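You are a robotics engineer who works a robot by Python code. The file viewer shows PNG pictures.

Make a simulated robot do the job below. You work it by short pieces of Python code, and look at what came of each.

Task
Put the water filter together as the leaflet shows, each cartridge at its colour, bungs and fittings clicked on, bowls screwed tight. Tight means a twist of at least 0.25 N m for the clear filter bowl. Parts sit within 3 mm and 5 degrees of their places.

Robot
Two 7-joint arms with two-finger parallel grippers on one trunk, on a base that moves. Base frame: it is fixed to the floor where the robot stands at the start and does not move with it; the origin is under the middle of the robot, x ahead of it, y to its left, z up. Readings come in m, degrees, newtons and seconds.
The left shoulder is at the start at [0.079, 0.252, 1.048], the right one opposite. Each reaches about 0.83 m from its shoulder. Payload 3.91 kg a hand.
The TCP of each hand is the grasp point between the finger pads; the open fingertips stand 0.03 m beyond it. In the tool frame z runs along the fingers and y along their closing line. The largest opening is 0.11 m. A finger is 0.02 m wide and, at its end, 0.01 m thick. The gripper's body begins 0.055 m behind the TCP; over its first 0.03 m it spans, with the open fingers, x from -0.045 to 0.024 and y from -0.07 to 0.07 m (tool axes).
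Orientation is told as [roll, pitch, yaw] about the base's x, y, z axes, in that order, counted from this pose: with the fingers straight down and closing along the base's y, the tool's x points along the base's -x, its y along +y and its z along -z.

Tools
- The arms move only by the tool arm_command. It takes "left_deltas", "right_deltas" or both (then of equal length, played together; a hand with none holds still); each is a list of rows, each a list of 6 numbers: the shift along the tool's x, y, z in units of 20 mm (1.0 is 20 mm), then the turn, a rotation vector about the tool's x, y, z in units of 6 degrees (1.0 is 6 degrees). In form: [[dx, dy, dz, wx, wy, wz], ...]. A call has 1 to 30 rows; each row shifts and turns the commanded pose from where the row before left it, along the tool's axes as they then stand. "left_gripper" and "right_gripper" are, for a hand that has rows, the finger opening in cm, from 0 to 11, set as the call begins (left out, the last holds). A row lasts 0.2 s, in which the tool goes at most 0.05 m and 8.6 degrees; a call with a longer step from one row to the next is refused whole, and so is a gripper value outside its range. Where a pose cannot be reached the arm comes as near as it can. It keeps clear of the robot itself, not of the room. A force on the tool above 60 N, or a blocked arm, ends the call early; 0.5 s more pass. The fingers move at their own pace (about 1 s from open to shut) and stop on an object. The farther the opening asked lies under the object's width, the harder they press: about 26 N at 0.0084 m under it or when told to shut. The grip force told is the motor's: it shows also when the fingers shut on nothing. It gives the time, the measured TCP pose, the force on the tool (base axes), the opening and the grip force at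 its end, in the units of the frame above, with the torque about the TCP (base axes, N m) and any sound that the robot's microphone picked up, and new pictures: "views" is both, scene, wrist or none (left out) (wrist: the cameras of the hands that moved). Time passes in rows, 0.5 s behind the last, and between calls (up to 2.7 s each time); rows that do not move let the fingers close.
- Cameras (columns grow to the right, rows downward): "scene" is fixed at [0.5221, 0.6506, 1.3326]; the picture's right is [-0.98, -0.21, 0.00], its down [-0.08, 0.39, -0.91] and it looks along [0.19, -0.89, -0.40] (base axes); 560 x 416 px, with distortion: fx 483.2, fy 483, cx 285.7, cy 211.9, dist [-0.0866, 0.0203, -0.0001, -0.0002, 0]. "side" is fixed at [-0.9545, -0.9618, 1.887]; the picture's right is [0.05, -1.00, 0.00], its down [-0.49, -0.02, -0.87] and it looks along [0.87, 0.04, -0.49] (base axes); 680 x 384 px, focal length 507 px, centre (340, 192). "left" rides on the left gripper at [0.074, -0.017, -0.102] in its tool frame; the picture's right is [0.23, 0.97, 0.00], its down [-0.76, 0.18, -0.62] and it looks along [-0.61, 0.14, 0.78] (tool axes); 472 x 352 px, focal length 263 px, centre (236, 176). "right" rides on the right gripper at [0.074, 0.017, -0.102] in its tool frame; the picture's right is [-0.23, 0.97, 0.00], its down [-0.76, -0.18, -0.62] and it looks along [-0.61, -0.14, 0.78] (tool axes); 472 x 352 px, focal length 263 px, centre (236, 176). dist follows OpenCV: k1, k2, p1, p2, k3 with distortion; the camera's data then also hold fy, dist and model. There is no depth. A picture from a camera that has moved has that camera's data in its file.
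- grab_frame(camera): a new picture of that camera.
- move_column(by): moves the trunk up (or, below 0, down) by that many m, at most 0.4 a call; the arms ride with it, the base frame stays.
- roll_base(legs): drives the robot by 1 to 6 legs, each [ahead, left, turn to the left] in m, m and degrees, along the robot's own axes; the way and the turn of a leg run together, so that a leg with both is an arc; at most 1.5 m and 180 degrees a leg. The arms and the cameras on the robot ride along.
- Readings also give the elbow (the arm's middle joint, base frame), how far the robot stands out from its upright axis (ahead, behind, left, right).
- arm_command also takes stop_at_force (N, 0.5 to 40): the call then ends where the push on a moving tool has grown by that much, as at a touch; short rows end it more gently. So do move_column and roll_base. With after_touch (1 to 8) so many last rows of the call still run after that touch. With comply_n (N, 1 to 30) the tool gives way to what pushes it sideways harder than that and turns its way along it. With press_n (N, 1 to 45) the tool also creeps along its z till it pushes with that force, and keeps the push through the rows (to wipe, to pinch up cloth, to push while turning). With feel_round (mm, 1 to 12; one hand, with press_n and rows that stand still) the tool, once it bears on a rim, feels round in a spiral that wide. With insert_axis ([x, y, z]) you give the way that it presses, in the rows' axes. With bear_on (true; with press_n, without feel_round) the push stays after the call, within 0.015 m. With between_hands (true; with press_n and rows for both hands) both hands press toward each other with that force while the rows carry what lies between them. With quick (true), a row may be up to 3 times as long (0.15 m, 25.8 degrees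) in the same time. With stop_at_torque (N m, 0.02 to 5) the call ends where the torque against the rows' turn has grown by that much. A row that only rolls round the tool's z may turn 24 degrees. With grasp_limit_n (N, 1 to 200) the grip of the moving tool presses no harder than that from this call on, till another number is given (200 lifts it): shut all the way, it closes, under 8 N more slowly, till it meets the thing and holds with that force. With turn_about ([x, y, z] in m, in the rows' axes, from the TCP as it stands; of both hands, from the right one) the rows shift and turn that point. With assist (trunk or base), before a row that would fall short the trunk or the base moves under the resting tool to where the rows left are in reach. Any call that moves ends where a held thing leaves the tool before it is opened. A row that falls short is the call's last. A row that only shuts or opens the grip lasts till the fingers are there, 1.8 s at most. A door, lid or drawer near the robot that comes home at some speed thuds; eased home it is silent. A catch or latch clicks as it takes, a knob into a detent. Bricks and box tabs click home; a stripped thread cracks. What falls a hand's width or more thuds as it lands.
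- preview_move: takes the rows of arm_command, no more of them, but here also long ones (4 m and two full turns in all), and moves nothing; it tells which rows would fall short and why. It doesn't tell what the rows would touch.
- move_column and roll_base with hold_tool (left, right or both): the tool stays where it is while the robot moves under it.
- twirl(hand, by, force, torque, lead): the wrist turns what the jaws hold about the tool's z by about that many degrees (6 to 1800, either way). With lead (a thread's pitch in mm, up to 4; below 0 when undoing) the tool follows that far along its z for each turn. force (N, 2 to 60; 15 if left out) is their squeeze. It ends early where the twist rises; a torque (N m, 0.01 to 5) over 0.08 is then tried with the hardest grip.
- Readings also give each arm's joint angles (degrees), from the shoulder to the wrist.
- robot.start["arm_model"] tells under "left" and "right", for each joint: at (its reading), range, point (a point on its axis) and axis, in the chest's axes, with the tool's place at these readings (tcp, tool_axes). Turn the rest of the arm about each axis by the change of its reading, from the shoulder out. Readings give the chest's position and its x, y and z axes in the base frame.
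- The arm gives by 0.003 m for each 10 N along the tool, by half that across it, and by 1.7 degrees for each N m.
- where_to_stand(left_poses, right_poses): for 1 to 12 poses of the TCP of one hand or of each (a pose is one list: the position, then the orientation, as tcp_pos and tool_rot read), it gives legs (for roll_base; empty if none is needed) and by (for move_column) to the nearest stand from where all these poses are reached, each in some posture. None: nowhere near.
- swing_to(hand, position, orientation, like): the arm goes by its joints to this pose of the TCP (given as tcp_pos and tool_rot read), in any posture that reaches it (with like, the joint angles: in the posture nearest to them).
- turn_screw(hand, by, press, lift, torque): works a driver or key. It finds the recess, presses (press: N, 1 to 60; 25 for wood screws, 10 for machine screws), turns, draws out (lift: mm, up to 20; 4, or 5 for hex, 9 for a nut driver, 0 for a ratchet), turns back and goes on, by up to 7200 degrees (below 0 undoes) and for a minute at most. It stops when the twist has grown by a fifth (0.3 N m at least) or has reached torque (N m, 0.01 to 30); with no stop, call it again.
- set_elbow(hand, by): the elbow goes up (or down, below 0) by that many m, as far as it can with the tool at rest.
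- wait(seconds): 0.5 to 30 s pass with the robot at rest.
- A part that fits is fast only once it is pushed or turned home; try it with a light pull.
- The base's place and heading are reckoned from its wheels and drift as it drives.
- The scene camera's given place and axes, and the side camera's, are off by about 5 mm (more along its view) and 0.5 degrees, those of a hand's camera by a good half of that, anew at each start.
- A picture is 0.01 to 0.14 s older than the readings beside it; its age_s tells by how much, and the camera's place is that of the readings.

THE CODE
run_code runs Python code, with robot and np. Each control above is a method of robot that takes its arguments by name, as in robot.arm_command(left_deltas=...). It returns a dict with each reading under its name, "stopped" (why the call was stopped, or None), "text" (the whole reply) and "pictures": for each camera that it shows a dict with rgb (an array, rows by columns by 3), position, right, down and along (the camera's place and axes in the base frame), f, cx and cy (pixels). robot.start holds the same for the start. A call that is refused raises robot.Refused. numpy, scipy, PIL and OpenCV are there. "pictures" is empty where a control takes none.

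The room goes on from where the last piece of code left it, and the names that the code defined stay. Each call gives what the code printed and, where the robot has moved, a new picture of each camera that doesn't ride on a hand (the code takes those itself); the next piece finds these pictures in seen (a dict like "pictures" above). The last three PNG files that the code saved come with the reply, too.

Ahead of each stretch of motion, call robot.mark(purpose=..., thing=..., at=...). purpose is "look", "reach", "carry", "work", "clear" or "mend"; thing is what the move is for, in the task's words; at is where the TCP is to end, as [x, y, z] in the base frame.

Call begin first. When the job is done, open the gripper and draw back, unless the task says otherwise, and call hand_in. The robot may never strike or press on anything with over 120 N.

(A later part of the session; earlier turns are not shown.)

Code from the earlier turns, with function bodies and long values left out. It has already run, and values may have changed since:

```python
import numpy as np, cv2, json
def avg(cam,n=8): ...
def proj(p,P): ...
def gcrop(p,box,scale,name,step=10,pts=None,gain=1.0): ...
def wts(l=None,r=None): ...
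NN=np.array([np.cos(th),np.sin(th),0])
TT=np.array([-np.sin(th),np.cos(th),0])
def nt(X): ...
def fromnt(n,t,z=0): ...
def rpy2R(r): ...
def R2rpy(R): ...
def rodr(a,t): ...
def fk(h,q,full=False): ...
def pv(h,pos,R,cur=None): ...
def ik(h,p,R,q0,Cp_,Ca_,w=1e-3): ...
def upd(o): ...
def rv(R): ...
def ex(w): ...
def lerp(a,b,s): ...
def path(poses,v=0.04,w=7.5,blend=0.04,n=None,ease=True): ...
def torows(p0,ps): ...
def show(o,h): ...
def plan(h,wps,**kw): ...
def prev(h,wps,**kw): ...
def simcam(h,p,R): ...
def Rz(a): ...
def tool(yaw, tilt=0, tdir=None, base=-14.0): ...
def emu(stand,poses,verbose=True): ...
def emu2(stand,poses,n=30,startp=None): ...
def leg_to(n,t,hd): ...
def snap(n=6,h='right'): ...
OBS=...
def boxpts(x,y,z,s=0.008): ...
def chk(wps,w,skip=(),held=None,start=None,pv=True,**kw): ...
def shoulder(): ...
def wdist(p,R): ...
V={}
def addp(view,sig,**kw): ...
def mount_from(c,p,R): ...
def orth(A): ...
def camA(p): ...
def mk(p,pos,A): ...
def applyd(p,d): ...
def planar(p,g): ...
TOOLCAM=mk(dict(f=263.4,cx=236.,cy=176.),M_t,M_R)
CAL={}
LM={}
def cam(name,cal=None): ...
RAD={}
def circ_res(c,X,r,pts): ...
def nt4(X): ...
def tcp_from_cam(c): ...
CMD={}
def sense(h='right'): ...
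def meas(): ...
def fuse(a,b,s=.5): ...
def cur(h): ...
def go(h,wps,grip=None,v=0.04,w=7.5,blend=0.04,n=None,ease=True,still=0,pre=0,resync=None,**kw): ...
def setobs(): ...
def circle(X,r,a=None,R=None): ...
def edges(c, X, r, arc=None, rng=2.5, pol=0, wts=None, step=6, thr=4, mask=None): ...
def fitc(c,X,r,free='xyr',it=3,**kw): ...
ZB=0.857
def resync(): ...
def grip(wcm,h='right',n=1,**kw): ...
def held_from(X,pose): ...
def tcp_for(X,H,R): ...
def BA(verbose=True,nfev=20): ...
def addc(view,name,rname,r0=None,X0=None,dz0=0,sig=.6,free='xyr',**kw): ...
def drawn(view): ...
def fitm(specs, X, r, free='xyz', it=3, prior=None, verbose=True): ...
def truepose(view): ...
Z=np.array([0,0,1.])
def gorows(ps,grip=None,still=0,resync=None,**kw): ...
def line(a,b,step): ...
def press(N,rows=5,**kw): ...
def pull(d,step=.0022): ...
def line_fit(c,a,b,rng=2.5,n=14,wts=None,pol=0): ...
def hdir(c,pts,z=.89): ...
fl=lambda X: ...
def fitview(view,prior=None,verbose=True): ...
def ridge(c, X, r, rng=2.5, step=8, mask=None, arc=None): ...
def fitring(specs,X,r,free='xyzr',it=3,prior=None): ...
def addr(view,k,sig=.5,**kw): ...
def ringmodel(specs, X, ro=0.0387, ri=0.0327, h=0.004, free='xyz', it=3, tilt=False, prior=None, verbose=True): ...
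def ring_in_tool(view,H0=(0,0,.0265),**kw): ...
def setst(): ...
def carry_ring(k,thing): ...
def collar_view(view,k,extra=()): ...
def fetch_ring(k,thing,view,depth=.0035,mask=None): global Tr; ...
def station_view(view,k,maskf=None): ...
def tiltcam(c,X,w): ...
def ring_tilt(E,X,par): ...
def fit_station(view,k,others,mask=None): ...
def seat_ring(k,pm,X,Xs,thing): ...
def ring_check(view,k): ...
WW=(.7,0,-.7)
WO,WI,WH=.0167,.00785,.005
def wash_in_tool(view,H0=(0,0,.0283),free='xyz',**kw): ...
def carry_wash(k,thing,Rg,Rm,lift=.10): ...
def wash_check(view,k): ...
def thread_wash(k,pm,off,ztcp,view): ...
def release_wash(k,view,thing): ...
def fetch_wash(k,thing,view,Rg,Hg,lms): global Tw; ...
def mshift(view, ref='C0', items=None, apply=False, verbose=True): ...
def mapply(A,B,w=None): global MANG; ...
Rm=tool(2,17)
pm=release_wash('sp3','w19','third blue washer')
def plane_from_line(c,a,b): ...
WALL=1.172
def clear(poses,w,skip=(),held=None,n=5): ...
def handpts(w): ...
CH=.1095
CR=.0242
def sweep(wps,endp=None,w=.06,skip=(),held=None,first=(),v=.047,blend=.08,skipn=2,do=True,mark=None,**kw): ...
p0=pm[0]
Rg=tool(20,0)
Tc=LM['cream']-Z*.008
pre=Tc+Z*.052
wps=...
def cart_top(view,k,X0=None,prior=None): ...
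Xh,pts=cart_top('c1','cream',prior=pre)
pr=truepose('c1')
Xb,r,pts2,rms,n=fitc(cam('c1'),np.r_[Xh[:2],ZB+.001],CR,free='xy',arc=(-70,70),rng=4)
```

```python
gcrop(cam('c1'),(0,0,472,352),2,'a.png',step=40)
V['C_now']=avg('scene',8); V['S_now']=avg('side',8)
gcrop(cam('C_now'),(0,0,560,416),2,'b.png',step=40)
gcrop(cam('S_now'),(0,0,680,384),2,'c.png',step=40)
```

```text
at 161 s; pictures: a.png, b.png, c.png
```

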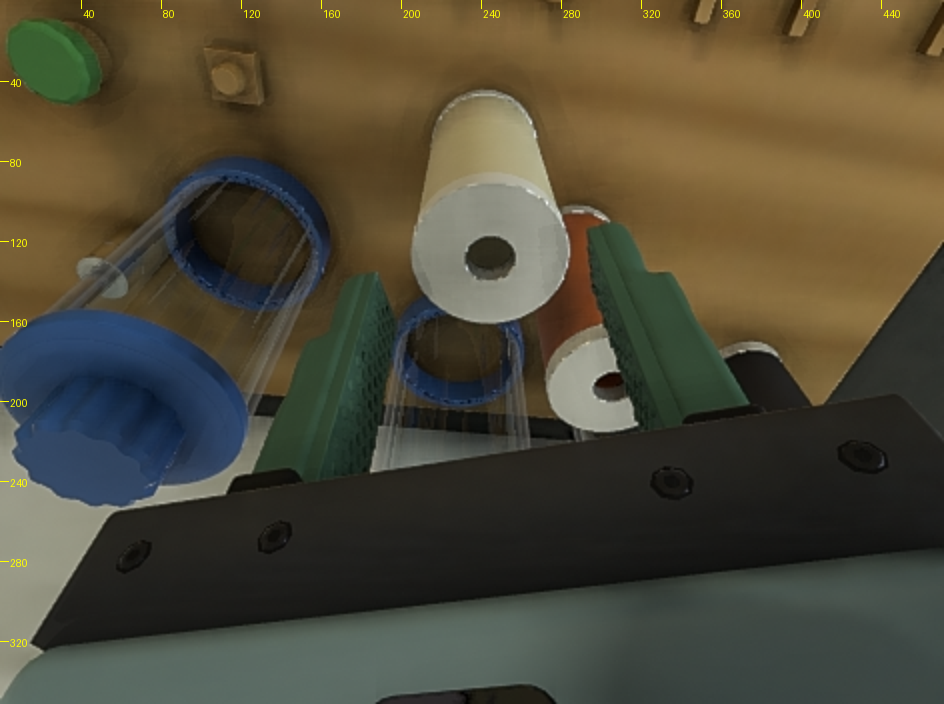

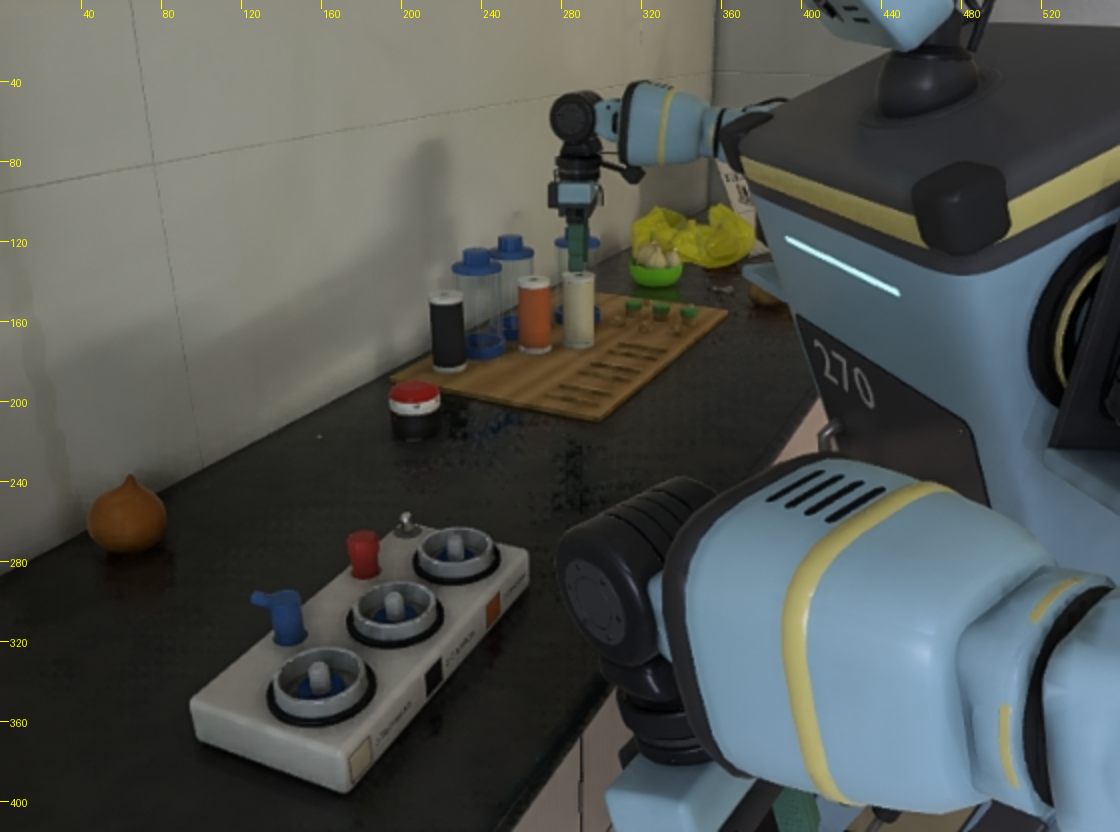

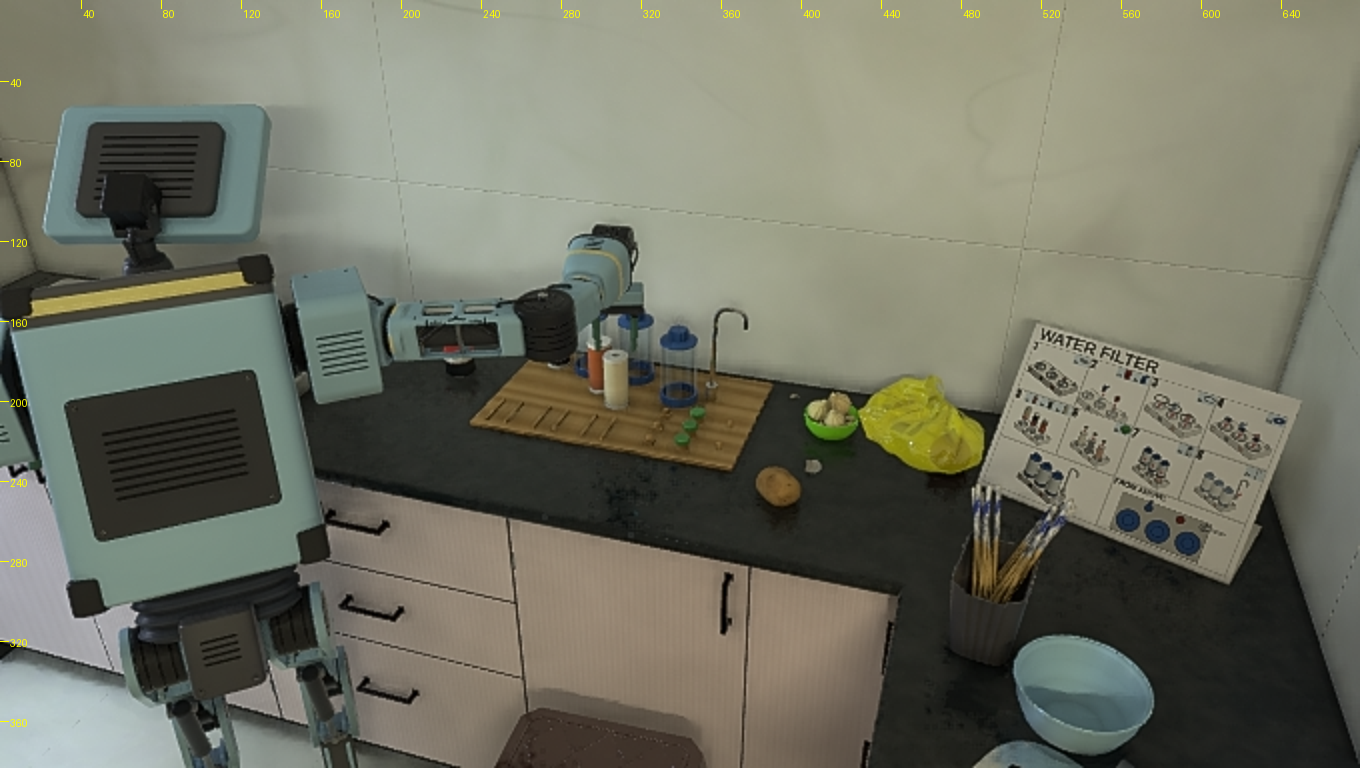

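```python
Rg=tool(20,0)
tg=(fromnt(0.9670,-0.5150,0.9595),Rg)
CMD['right']=(pr[0] if isinstance(pr,tuple) else pr,Rg)
print(nt4(CMD['right'][0]))
ps=path([cur('right'),tg],v=.02)
print(clear(ps,.058,skip=('cream',)))
robot.mark(purpose='reach',thing='cream cartridge',at=fl(tg[0]))
o=gorows(ps)
o=grip(0)
V['c2']=snap()
gcrop(cam('c2'),(0,0,472,352),2,'a.png',step=40)
```

```text
[ 0.9666 -0.5162  1.0116]
[(('body', 'bowlC'), 0.0243), (('finger', 'orange'), 0.0272), (('body', 'bowlB'), 0.0287), (('body', 'bowlCk'), 0.0335), (('finger', 'bowlC'), 0.0398)]
right t 162.5 pos [0.8136, -0.7346, 0.9591] rot [0.0, -0.3, 5.8] F [0.2, -0.5, 0.5] T [-0.03, -0.02, 0.0] w 0.058 gf 0.0 q [111.3, 118.2, -92.5, 84.1, 91.6, -85.3, -13.3] stopped: None
  >> right joints allow a turn about the tool's z of: [180.0, -150.0]
  rows 4 read-cmd [ 0.7 -1.4 -0.5] [ 0.01 -0.26 -0.18] nt [ 0.9677 -0.5164  0.959 ]
right t 163.4 pos [0.8137, -0.7345, 0.959] rot [-0.1, -0.3, 5.8] F [-0.3, -0.2, 0.7] T [-0.01, 0.0, 0.03] w 0.0473 gf 25.8 q [111.3, 118.2, -92.5, 84.1, 91.6, -85.3, -13.2] stopped: None
  >> right joints allow a turn about the tool's z of: [180.0, -150.0]
at 163 s; pictures: scene, side, a.png
```

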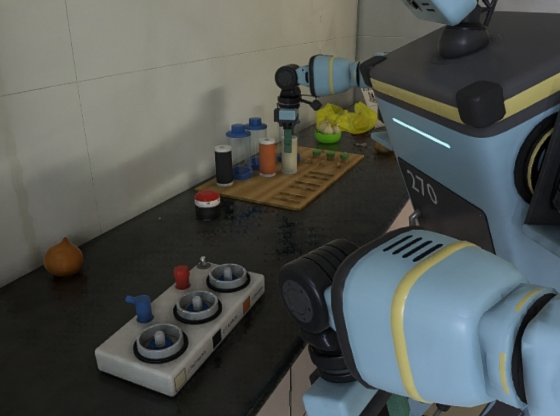

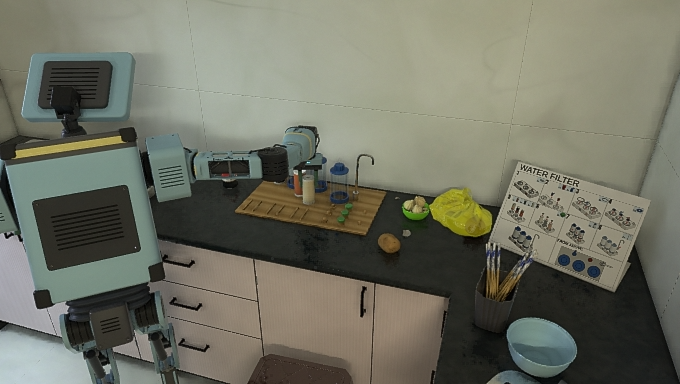

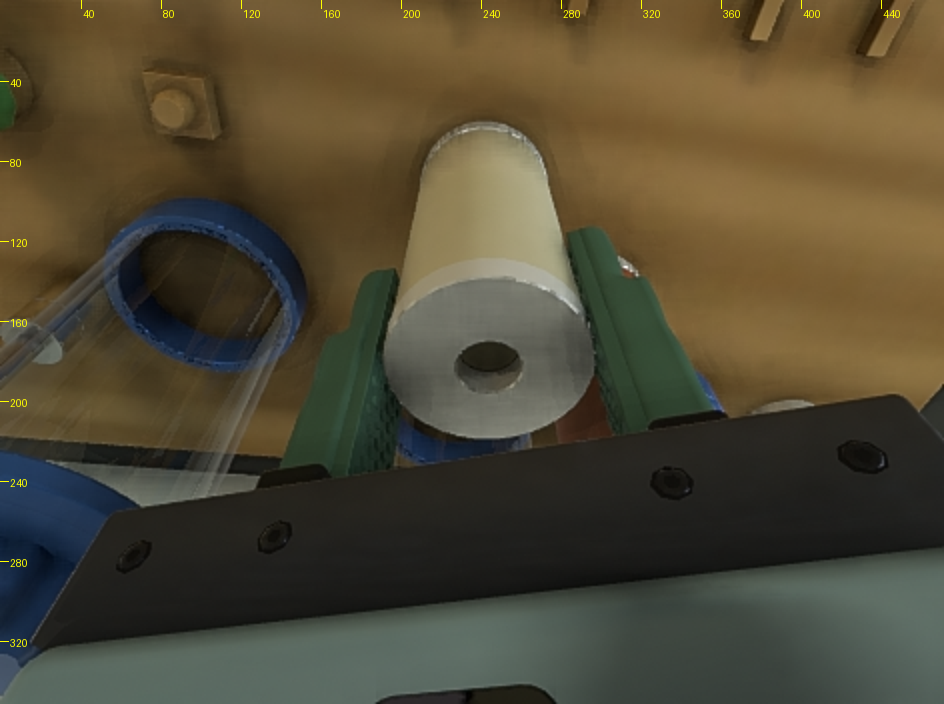

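```python
def toolcam(view):
    c=dict(applyd(TOOLCAM,CAL['R'])); p=V[view]
    for k in('rgb','f','cx','cy'): c.setdefault(k,p[k])
    c['rgb']=p['rgb']; return c
tc=toolcam('c2'); print({k:v for k,v in tc.items() if k!='rgb'})
def cart_inhand(view,top0=(0,0,-.008),show_=True,foot=True):
    tc=toolcam(view)
    Xt,r,E1=fitm([(tc,dict(rng=5,arc=[(-55,55),(125,235)]))],np.array(top0),CR,free='xyz',verbose=False)
    Xt,r,E1=fitm([(tc,dict(rng=2,arc=[(-65,65),(115,245)]))],Xt,CR,free='xyz',verbose=False)
    e=circ_res(tc,Xt,CR,E1[0]); print('top',(Xt*1000).round(1),len(e),np.median(np.abs(e)).round(2))
    Xb=Xt+[0,0,CH]; E2=[np.zeros((0,2))]
    if foot:
        Xb,r,E2=fitm([(tc,dict(rng=3,arc=(-60,60)))],Xb,CR,free='xy',verbose=False)
        e=circ_res(tc,Xb,CR,E2[0]); print('foot',(Xb*1000).round(1),len(e),np.median(np.abs(e)).round(2))
    if show_: gcrop(tc,(170,40,320,240),5,'a.png',step=20,pts=np.vstack(E1+E2))
    return Xt,Xb
Ht,Hb=cart_inhand('c2')
for yaw in (20,40,60,80):
    for z in (1.03,):
        p=fromnt(0.741,0.3525,z); print(yaw,wdist(p,tool(yaw)).round(3))
print(nt4(shoulder()))
```

```text
{'f': 263.4, 'cx': 236.0, 'cy': 176.0, 'position': array([ 0.07707408,  0.01389721, -0.10061677]), 'right': array([-2.22841893e-01,  9.74854239e-01,  8.38791518e-04]), 'down': array([-0.76104626, -0.1734297 , -0.62508458]), 'along': array([-0.60922088, -0.13993339,  0.78055658])}
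top [-1.3 -0.2 -7.1] 40 0.13
foot [ -0.2   0.3 102.4] 20 0.11
20 0.589
40 0.589
60 0.589
80 0.589
[ 0.556  -0.2046  1.1681]
at 163 s; pictures: a.png
```

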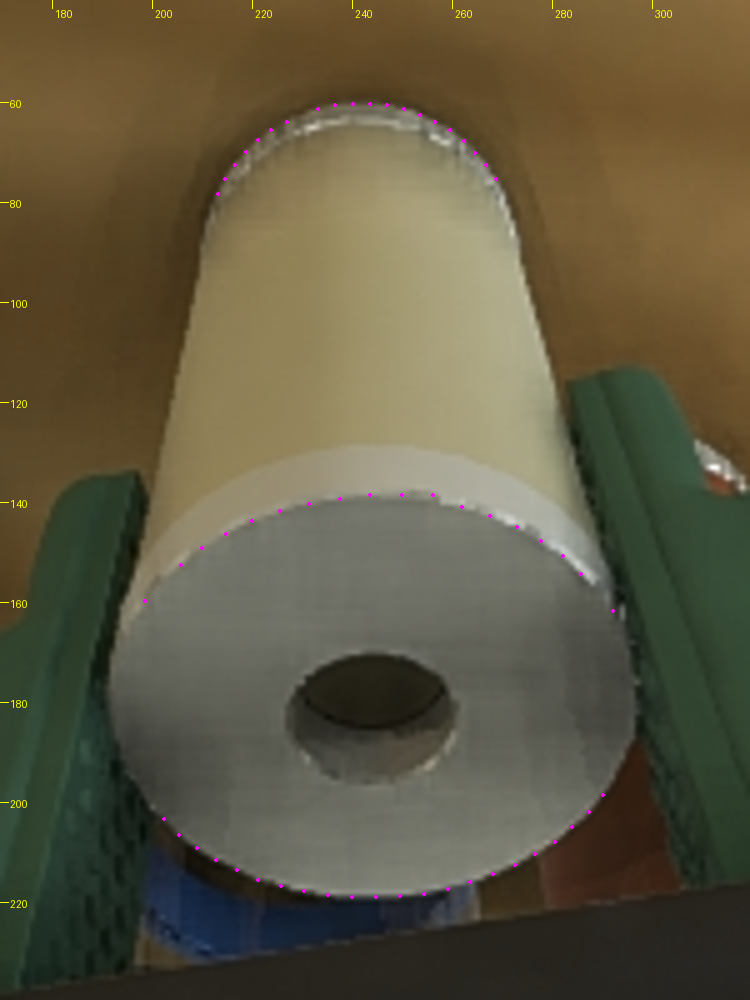

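```python
def yawof(R):
    d=-R[:,0]; return np.degrees(np.arctan2(d@TT,d@NN))
for v in ['w5','w6','w8','w11','w12','w17','w18','r15','r9','r4']:
    print(v,nt4(V[v]['tcp']),round(yawof(V[v]['R']),1),round(np.degrees(np.arccos(-V[v]['R'][2,2])),1))
def cylpts(r,z0,z1,c=(0,0)):
    return np.vstack([circle(np.array([c[0],c[1],z]),r,np.arange(0,360,20)) for z in np.linspace(z0,z1,8)])
heldc=cylpts(CR,Ht[2],Hb[2])
OBS.pop('cream',None)
R1=tool(70,0)
endp=(tcp_for(LM['sp1']+Z*.006,Hb,R1),R1); print(nt4(endp[0]))
p0=cur('right')
first=line(p0,(p0[0]+Z*.012,Rg),.012)
wps=[(fromnt(0.955,-0.517,1.01),Rg),(fromnt(0.89,-0.45,1.04),tool(22)),(fromnt(0.87,-0.15,1.06),tool(40)),(fromnt(0.77,0.25,1.06),tool(68)),(endp[0]+Z*.012,R1)]
sweep(wps,endp,w=.048,held=heldc,first=first,do=False,blend=.07)
```

```text
w5 [0.7388 0.35   0.952 ] 2.0 0.0
w6 [0.7387 0.3499 0.9395] 2.0 0.0
w8 [ 0.851  -0.6273  0.9262] 0.0 0.0
w11 [0.7464 0.2554 0.95  ] 2.0 0.0
w12 [0.7466 0.2552 0.941 ] 2.0 0.0
w17 [0.7481 0.1577 0.9517] 2.0 17.0
w18 [0.7482 0.1582 0.9418] 2.0 17.0
r15 [0.7546 0.1553 0.9451] 2.0 0.0
r9 [0.7473 0.2527 0.9527] 2.0 0.0
r4 [0.7392 0.3498 0.9526] 2.0 0.0
[0.7413 0.3523 1.0232]
clear [(('held', 's1'), 0.006), (('held', 'bluem'), 0.0214), (('held', 's2'), 0.0271), (('held', 'redm'), 0.0287), (('held', 'orange'), 0.0298)]
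25 every row is in reach
at 163 s; pictures: scene, side
```

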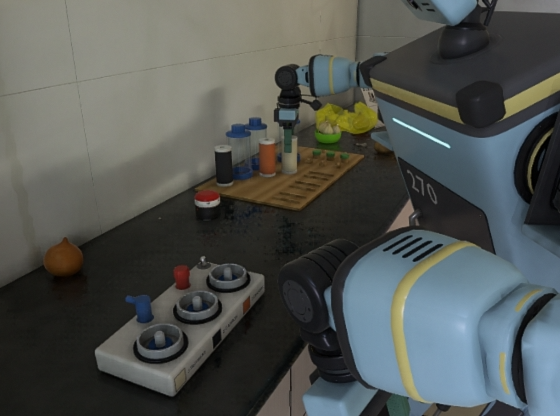

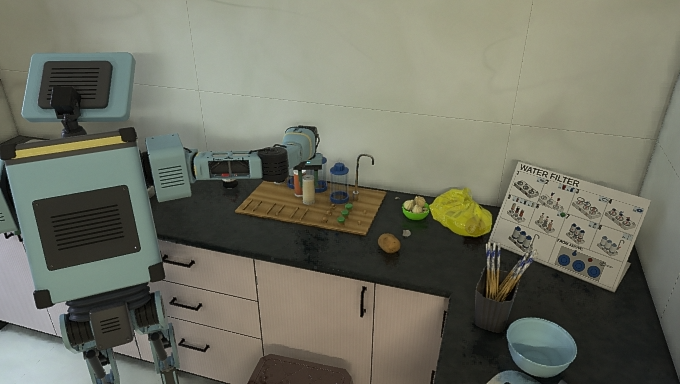

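```python
R1=tool(2,0)
endp=(tcp_for(LM['sp1']+Z*.007,Hb,R1)-TT*.001,R1); print(nt4(endp[0]))
wps=[(fromnt(0.955,-0.517,1.01),Rg),(fromnt(0.89,-0.45,1.04),tool(18)),(fromnt(0.87,-0.15,1.06),tool(12)),(fromnt(0.76,0.28,1.06),tool(3)),(endp[0]+Z*.012,R1)]
o=sweep(wps,endp,w=.048,held=heldc,first=first,blend=.07,mark=('carry','cream cartridge',endp[0]-Z*.025))
V['c3']=snap(); V['C_c3']=avg('scene',10)
gcrop(cam('c3'),(0,0,472,352),2,'a.png',step=40)
gcrop(cam('C_c3'),(90,200,280,400),5,'b.png',step=20)
```

```text
[0.7409 0.3512 1.0242]
clear [(('held', 's1'), 0.007), (('held', 'bluem'), 0.0258), (('held', 'redm'), 0.0296), (('held', 'orange'), 0.0298), (('held', 's2'), 0.0304)]
25 every row is in reach
right t 168.9 pos [0.8039, 0.1619, 1.0235] rot [-0.2, 0.1, -12.1] F [0.3, 0.4, -0.7] T [0.0, -0.02, -0.01] w 0.0473 gf 25.7 q [114.9, -3.1, -83.4, 58.2, 87.6, -96.4, 100.2] stopped: None
  >> right joints allow a turn about the tool's z of: [70.0, -270.0]
  rows 25 read-cmd [ 0.6  0.6 -0.3] [-0.13  0.05 -0.08] nt [0.7414 0.3518 1.0239]
at 169 s; pictures: scene, side, a.png, b.png
```

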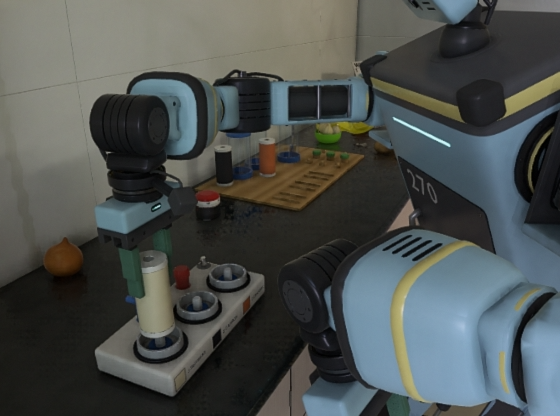

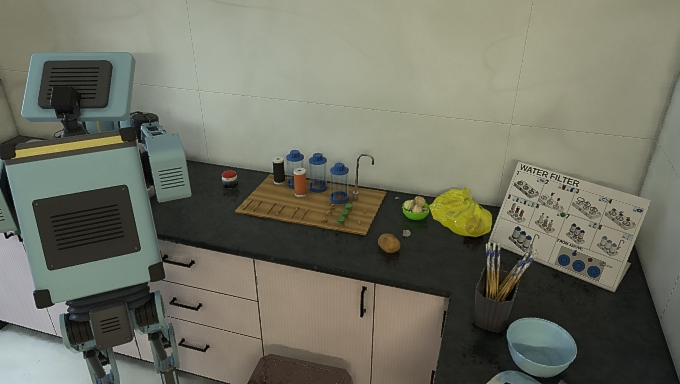

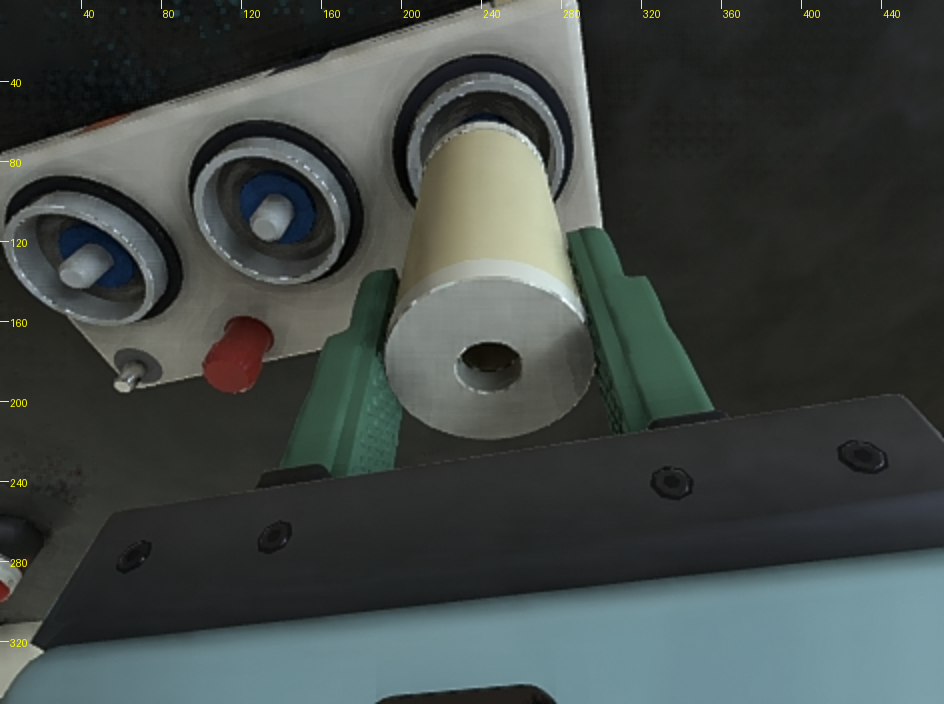

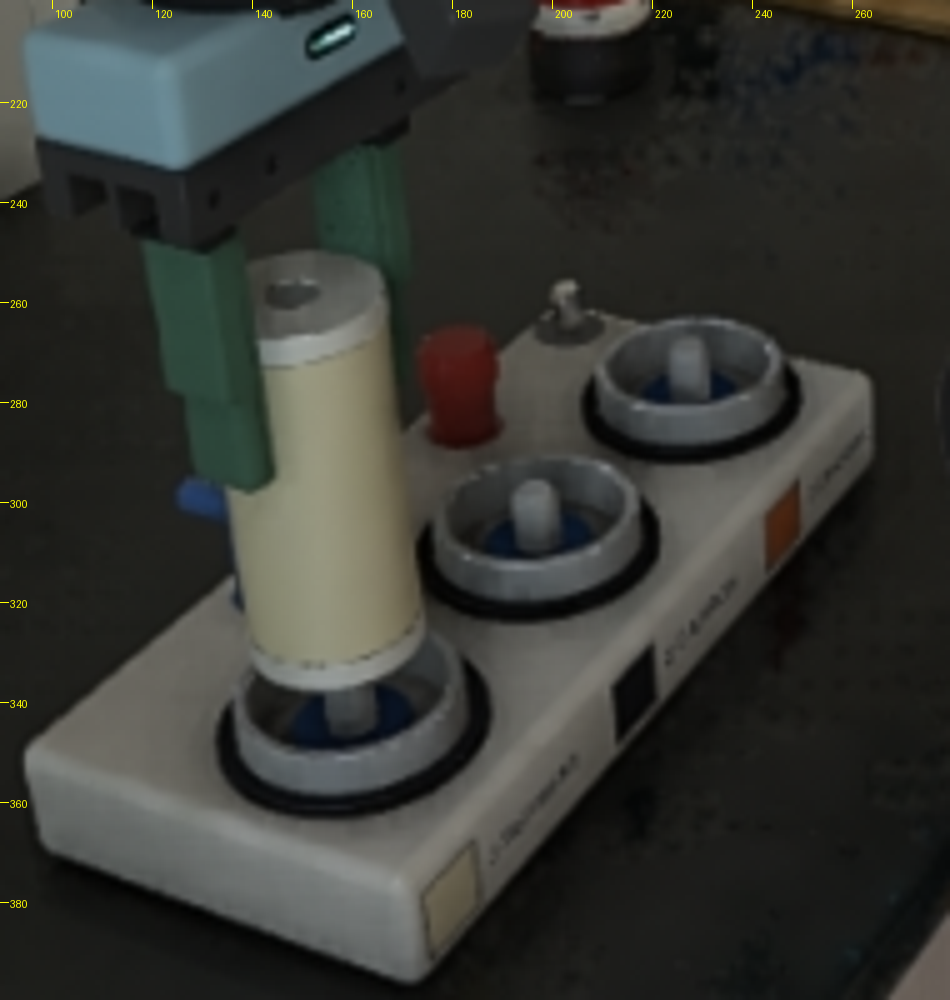

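```python
def stfit(view,k,others,karc=(-70,70),prior=.002):
    fitview(view,prior=(cur('right')[0],.0006),verbose=False)
    for it in range(2):
        for s in others:
            addc(view,s,'coli|dcol',pol=1,arc=(-70,70),rng=3.5 if it==0 else 2,free='xy')
            addc(view,s,'sptop',rng=3 if it==0 else 2,arc=(-100,100),free='xy')
        addc(view,k,'coli|dcol',pol=1,arc=karc,rng=3.5 if it==0 else 2,free='xy')
        pm=fitview(view,prior=(cur('right')[0],prior))
    return pm
pm=stfit('c3','sp1',['sp2','sp3'])
Ht2,Hb2=cart_inhand('c3',Ht)
F=pm[0]+pm[1]@Hb2; print('foot',nt4(F),'err',(nt4(F-LM['sp1'])*1000).round(1))
c=cam('C_c3')
Xf,r,E=fitm([(c,dict(rng=3,arc=(-80,80),pol=-1))],F,CR,free='xy'); print('scene foot err',(nt4(Xf-LM['sp1'])*1000).round(1))
A_,B_=mshift('C_c3',items=[('sp2','coli|dcol',dict(pol=1,rng=3)),('sp3','coli|dcol',dict(pol=1,rng=3))])
gcrop(c,(120,300,200,370),10,'b.png',pts=np.vstack([proj(c,circle(F,CR,np.arange(0,360,15))),proj(c,circle(LM['sp1']+Z*RAD['dcol'],RAD['colo'],np.arange(0,360,15)))]))
```

```text
c3 sp2 coli|dcol [0.7449 0.2554 0.9073] r 0.02835 rms 0.15 24 / 24
c3 sp2 sptop [0.7449 0.2552 0.9149] r 0.00487 rms 0.28 26 / 29
c3 sp3 coli|dcol [0.7511 0.1574 0.9073] r 0.02835 rms 0.11 24 / 24
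c3 sp3 sptop [0.751  0.1578 0.9149] r 0.00487 rms 0.26 25 / 31
c3 sp1 coli|dcol [0.7387 0.3533 0.9073] r 0.02835 rms 0.17 23 / 24
c3 true tcp [0.7435 0.3509 1.0232] [ -0.13  -0.11 -12.11] d [-0.7  0.4  2.  -1.3 -1.2  0.2] rms 0.46
c3 sp2 coli|dcol [0.747  0.2552 0.9073] r 0.02835 rms 0.12 24 / 24
c3 sp2 sptop [0.747  0.2551 0.9149] r 0.00487 rms 0.28 26 / 28
c3 sp3 coli|dcol [0.7532 0.1576 0.9073] r 0.02835 rms 0.08 24 / 24
c3 sp3 sptop [0.753  0.1581 0.9149] r 0.00487 rms 0.26 25 / 31
c3 sp1 coli|dcol [0.741  0.3527 0.9073] r 0.02835 rms 0.2 23 / 24
c3 true tcp [0.7434 0.3509 1.0232] [ -0.13  -0.11 -12.11] d [-0.7  0.4  2.  -1.3 -1.2  0.2] rms 0.46
top [-1.3 -0.3 -7.2] 42 0.17
foot [ -0.2   0.5 102.3] 21 0.09
foot [0.7438 0.3512 0.9209] err [ 2.8 -1.3  6. ]
  fit [0.7453 0.3494 0.9209] r 0.0242 [(27, 0.06)]
scene foot err [ 4.3 -3.2  6. ]
sp2 [-0.2  0.1  0. ] 0.33 58 58
sp3 [-0.1  0.1  0. ] 0.35 59 60
at 169 s; pictures: a.png, b.png
```

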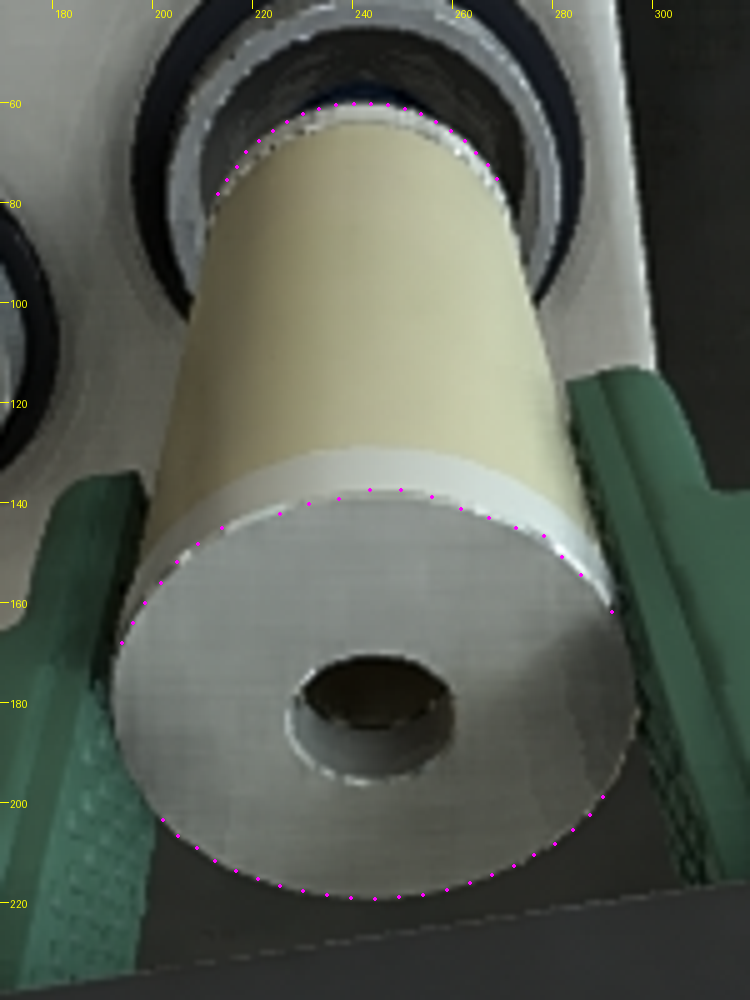

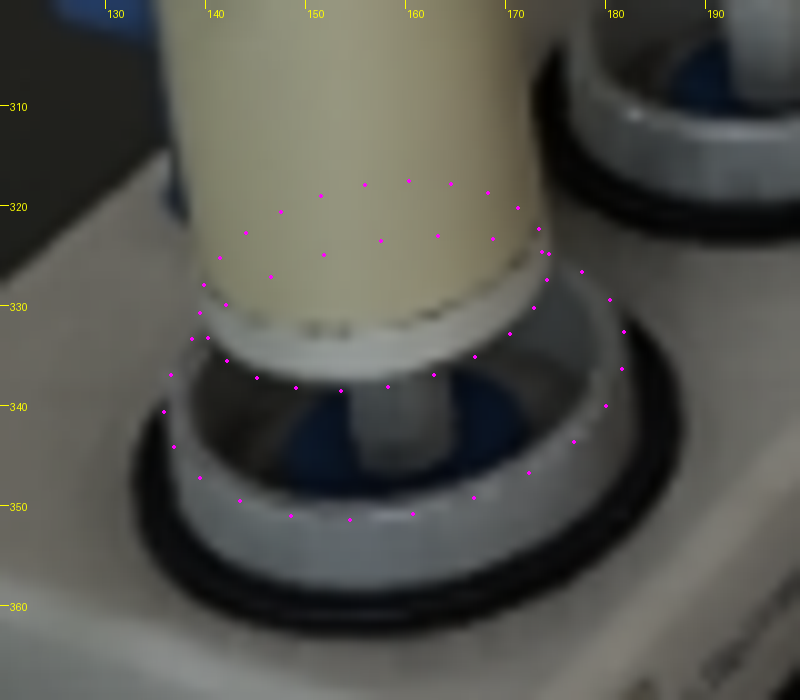

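```python
def foot2(view,F,k):
    Xf,r,E=fitm([(cam('C_'+view),dict(rng=3,arc=(-80,80),pol=-1)),(cam(view),dict(rng=2,arc=(-60,60)))],F,CR,free='xyz')
    print('joint foot err',(nt4(Xf-LM[k])*1000).round(1)); return Xf
Xf=foot2('c3',F,'sp1')
e=Xf-LM['sp1']; e[2]=0
p,R=cur('right')
corr=-(e@NN)*NN-(e@TT)*TT*.8
a=(p+corr-Z*.003,R); b=(a[0]-Z*.030,R)
ps=[a,a]+line(a,b,.004)
o=gorows(ps,stop_at_force=4)
V['c4']=snap(); V['C_c4']=avg('scene',10)
gcrop(cam('c4'),(150,0,350,240),4,'a.png',step=20)
gcrop(cam('C_c4'),(90,220,280,400),5,'b.png',step=20)
```

```text
fit [0.7433 0.3513 0.923 ] r 0.0242 [(27, 0.08), (21, 0.09)]
joint foot err [ 2.3 -1.2  8.2]
right t 171.5 pos [0.8007, 0.1629, 0.9971] rot [-0.2, 0.0, -12.1] F [0.3, -0.4, 0.3] T [0.03, -0.06, 0.0] w 0.0473 gf 25.2 q [112.3, -3.0, -84.2, 59.1, 85.7, -94.5, 100.8] stopped: stopped in row 10 (right hand): the force on the tool changed by as much as was asked; the commanded pose now lies on the row's line, as far along as the tool got
  >> right joints allow a turn about the tool's z of: [70.0, -270.0]
  >> stopped in row 10 (right hand): the force on the tool changed by as much as was asked; the commanded pose now lies on the row's line, as far along as the tool got
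  rows 10 read-cmd [-0.2  0.1  5.7] [-0.17 -0.07 -0.15] nt [0.7384 0.3522 0.9969]
at 171 s; pictures: scene, side, a.png, b.png
```

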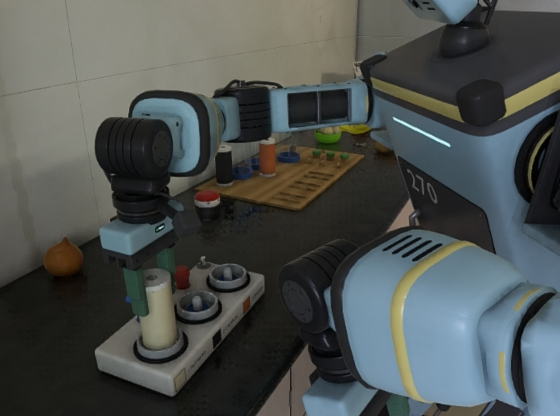

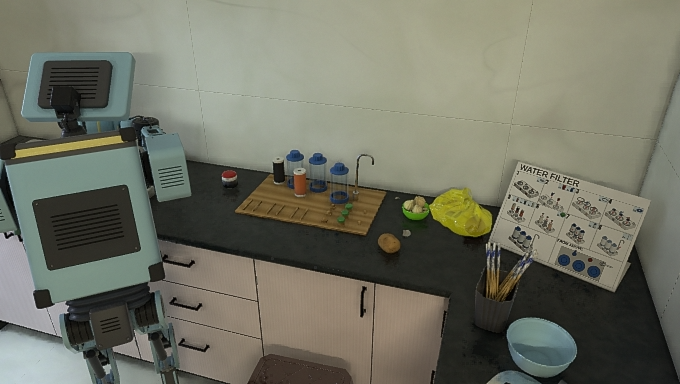

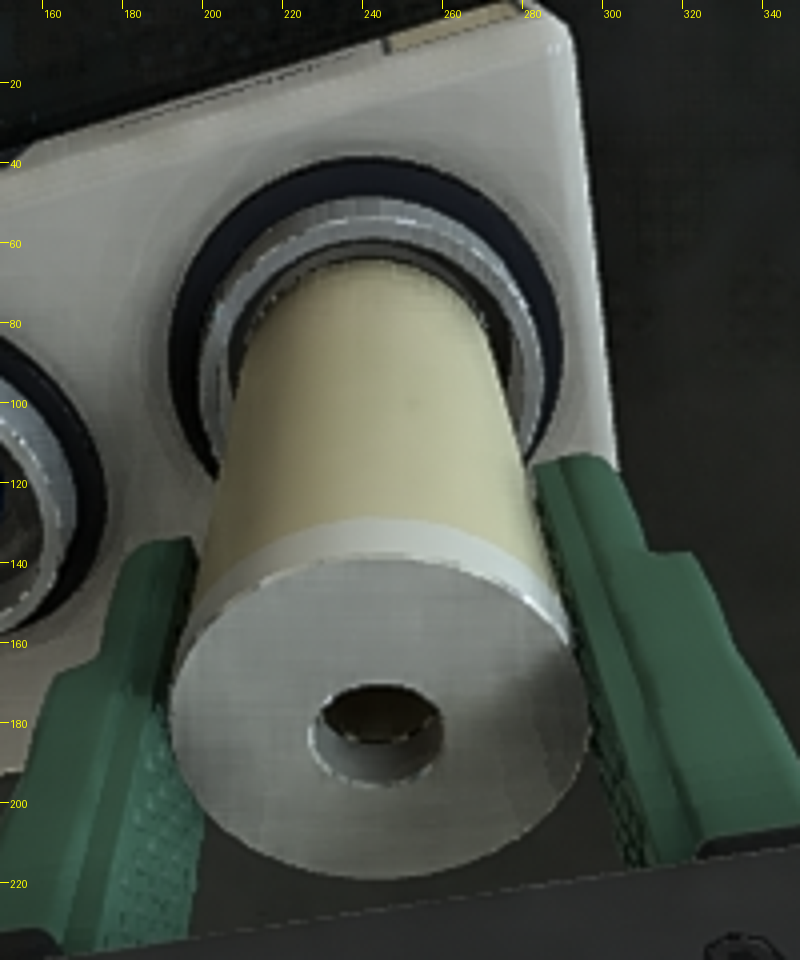

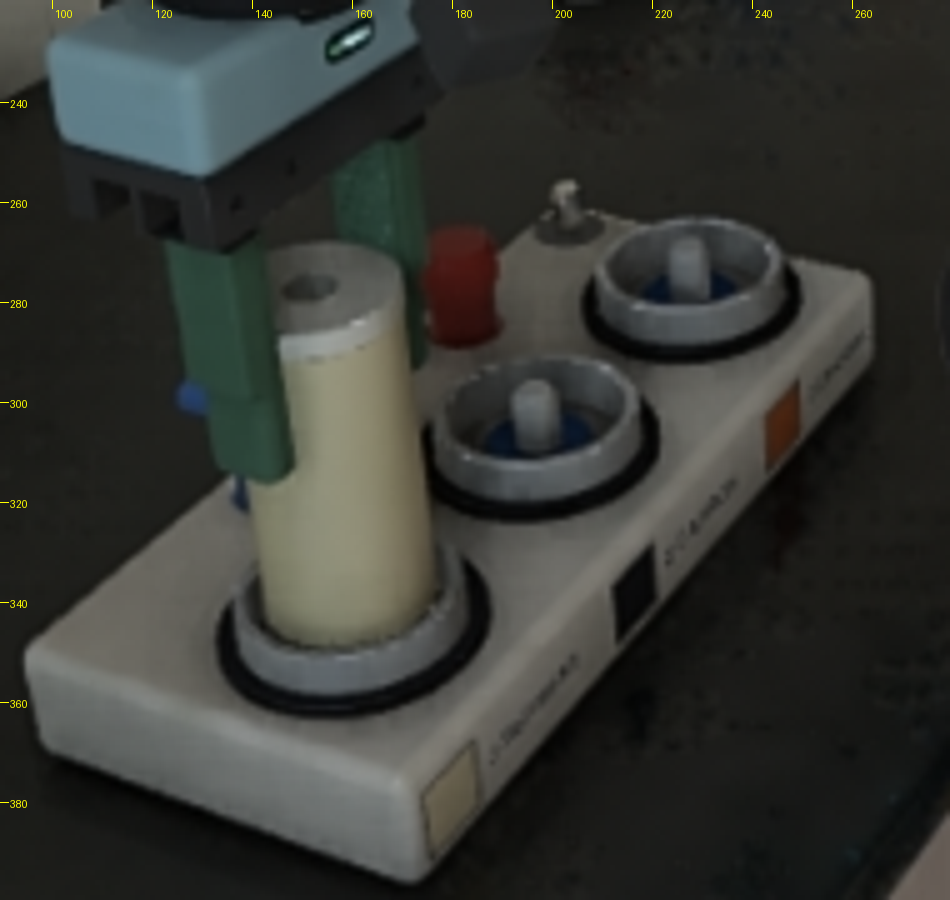

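```python
pm=stfit('c4','sp1',['sp2'])
Ht2,Hb2=cart_inhand('c4',Ht,foot=False,show_=False)
T1=pm[0]+pm[1]@Ht2; print('top',nt4(T1),(nt4(T1-LM['sp1'])*1000).round(1))
OBS['c1']=(*nt4(LM['sp1'])[:2],.025,1.005)
for yaw,tilt,td in [(50,0,None),(45,0,None),(40,0,None),(45,8,None),(35,10,None),(55,0,None),(-70,20,None),(45,10,0),(45,10,-45)]:
    R=tool(yaw,tilt,td); p=LM['black']-Z*.008
    print(yaw,tilt,td,wdist(p,R).round(3),clear([(p+Z*dz,R) for dz in (0,.02,.04,.06)],.057,skip=('black',),n=4))
```

```text
c4 sp2 coli|dcol [0.7452 0.2553 0.9073] r 0.02835 rms 0.13 24 / 24
c4 sp2 sptop [0.7454 0.2554 0.9149] r 0.00487 rms 0.34 26 / 28
c4 sp1 coli|dcol [0.7392 0.3531 0.9073] r 0.02835 rms 0.16 23 / 24
c4 true tcp [0.7404 0.3519 0.9963] [ -0.12  -0.24 -12.2 ] d [-0.6  0.7  1.2 -0.7 -0.  -0. ] rms 0.44
c4 sp2 coli|dcol [0.747  0.2551 0.9073] r 0.02835 rms 0.15 24 / 24
c4 sp2 sptop [0.7471 0.2553 0.9149] r 0.00487 rms 0.34 26 / 28
c4 sp1 coli|dcol [0.741  0.3526 0.9073] r 0.02835 rms 0.17 23 / 24
c4 true tcp [0.7404 0.3519 0.9963] [ -0.12  -0.24 -12.2 ] d [-0.6  0.7  1.2 -0.7 -0.  -0. ] rms 0.44
top [-1.4 -0.3 -7.2] 42 0.15
top [0.7418 0.3517 1.0035] [ 0.8 -0.9 88.6]
50 0 None 0.547 [(('finger', 'bowlA'), 0.0128), (('body', 'wall'), 0.013), (('wrist', 'wall'), 0.0144), (('body', 'bowlAk'), 0.0167)]
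45 0 None 0.547 [(('finger', 'bowlA'), 0.009), (('body', 'bowlAk'), 0.0122), (('wrist', 'wall'), 0.0141), (('body', 'wall'), 0.0155)]
40 0 None 0.547 [(('finger', 'bowlA'), 0.0054), (('body', 'bowlAk'), 0.0074), (('wrist', 'wall'), 0.0144), (('body', 'wall'), 0.0186)]
45 8 None 0.533 [(('finger', 'bowlA'), 0.0042), (('body', 'bowlAk'), 0.0048), (('body', 'bowlA'), 0.0154), (('finger', 'bowlAk'), 0.0206)]
35 10 None 0.526 [(('body', 'bowlAk'), -0.0048), (('finger', 'bowlA'), -0.0025), (('finger', 'bowlAk'), 0.0129), (('body', 'bowlA'), 0.0142)]
55 0 None 0.547 [(('body', 'wall'), 0.0109), (('wrist', 'wall'), 0.0152), (('finger', 'bowlA'), 0.0168), (('body', 'bowlA'), 0.0196)]
-70 20 None 0.514 [(('finger', 'bowlA'), 0.0145), (('body', 'wall'), 0.0153), (('body', 'bowlAk'), 0.0291), (('finger', 'bowlAk'), 0.0335)]
45 10 0 0.515 [(('finger', 'bowlA'), 0.006), (('body', 'bowlAk'), 0.0067), (('body', 'bowlA'), 0.0193), (('finger', 'bowlAk'), 0.0235)]
45 10 -45 0.519 [(('finger', 'bowlA'), 0.0088), (('body', 'bowlAk'), 0.0163), (('body', 'wall'), 0.0231), (('body', 'bowlA'), 0.0251)]
at 171 s; pictures: none, as the robot has not moved
```

```python
CMD['right']=(meas()[0]*.5+sense()[0]*.5,R1)
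p,R=cur('right')
robot.mark(purpose='clear',thing='cream cartridge',at=fl(p+Z*.05))
o=grip(5.7)
Rg=tool(52,0)
pre=(LM['black']+Z*.046,Rg)
first=[(p+Z*.012,R),(p+Z*.034,R)]
wps=[(p+Z*.075,R),(fromnt(0.83,0.1,1.085),tool(18)),(fromnt(1.05,-0.28,1.06),tool(49)),(pre[0]+Z*.012,Rg)]
o=sweep(wps,pre,w=.057,first=first,blend=.05,skipn=1,mark=('reach','black cartridge',LM['black']-Z*.008))
V['c5']=snap()
gcrop(cam('c5'),(0,0,472,352),2,'a.png',step=40)
```

```text
right t 172.0 pos [0.8028, 0.1614, 0.9961] rot [-0.2, 0.0, -12.1] F [0.7, 0.2, 0.1] T [0.01, -0.01, 0.0] w 0.0575 gf 0.0 q [112.3, -2.8, -84.1, 59.4, 85.7, -94.6, 100.9] stopped: None
  >> right joints allow a turn about the tool's z of: [70.0, -270.0]
clear [(('body', 'wall'), 0.0121), (('finger', 'c1'), 0.0139), (('finger', 'black'), 0.014), (('wrist', 'wall'), 0.0147), (('finger', 'bowlA'), 0.0158)]
23 every row is in reach
right t 176.9 pos [0.9724, -0.5895, 1.014] rot [0.2, -0.2, 37.8] F [0.0, -0.2, 0.4] T [0.03, 0.0, -0.04] w 0.0575 gf 0.1 q [102.1, 90.1, -72.3, 74.1, 88.4, -95.9, -27.1] stopped: None
  >> right joints allow a turn about the tool's z of: [200.0, -140.0]
  rows 23 read-cmd [-1.  -1.3  0.3] [ 0.18 -0.02 -0.2 ] nt [ 1.0861 -0.3369  1.0139]
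at 177 s; pictures: scene, side, a.png
```

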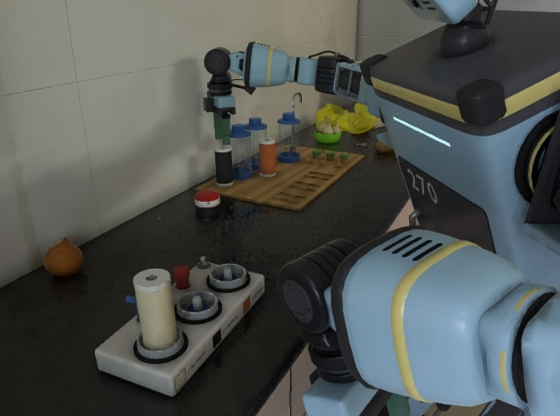

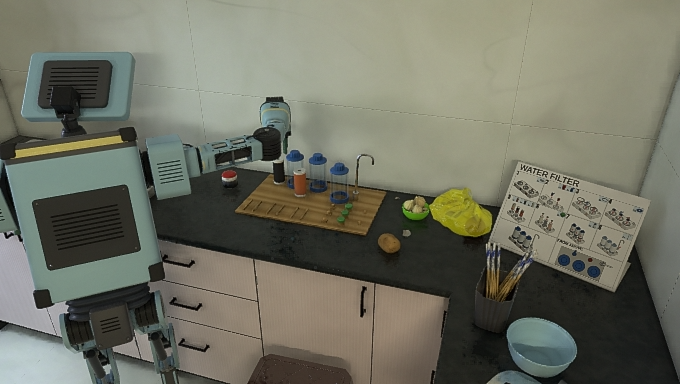

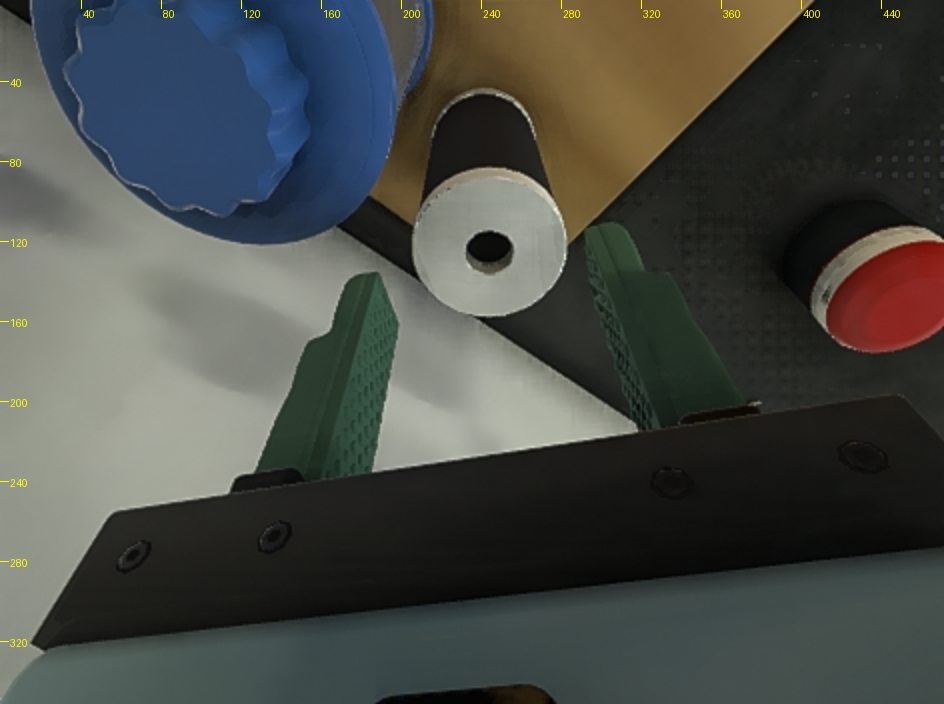

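```python
def cart_off(view,z0=.047):
    tc=toolcam(view)
    Xh,r,E1=fitm([(tc,dict(rng=6,pol=1,arc=(-80,80)))],np.array([0,0,z0]),RAD['carthole'],free='xy',verbose=False)
    Xt,r,E1=fitm([(tc,dict(rng=4,arc=[(-60,60),(110,250)]))],Xh,CR,free='xyz',verbose=False)
    e=circ_res(tc,Xt,CR,E1[0]); print('hole',(Xh*1000).round(1),'top',(Xt*1000).round(1),len(e),np.median(np.abs(e)).round(2))
    gcrop(tc,(170,20,320,200),5,'a.png',step=20,pts=np.vstack(E1)); return Xt
Xt=cart_off('c5')
p,R=cur('right')
d=R@(Xt-np.array([0,0,-.0075])); print((nt4(d)*1000).round(1))
if np.hypot(*d[:2])<.005 and abs(d[2]+.054)<.004:
    tg=(p+d,R); ps=path([(p,R),(p+d*[1,1,.25],R),tg],v=.02,blend=.008)
    print(clear(ps,.057,skip=('black',)))
    o=gorows(ps,stop_at_force=None) if False else gorows(ps)
    o=grip(0)
    V['c6']=snap(); Ht,Hb=cart_inhand('c6')
```

```text
hole [-0.4  1.4 47. ] top [ 3.6  2.1 41.8] 44 0.38
[ -3.9  -1.6 -49.3]
at 177 s; pictures: a.png
```

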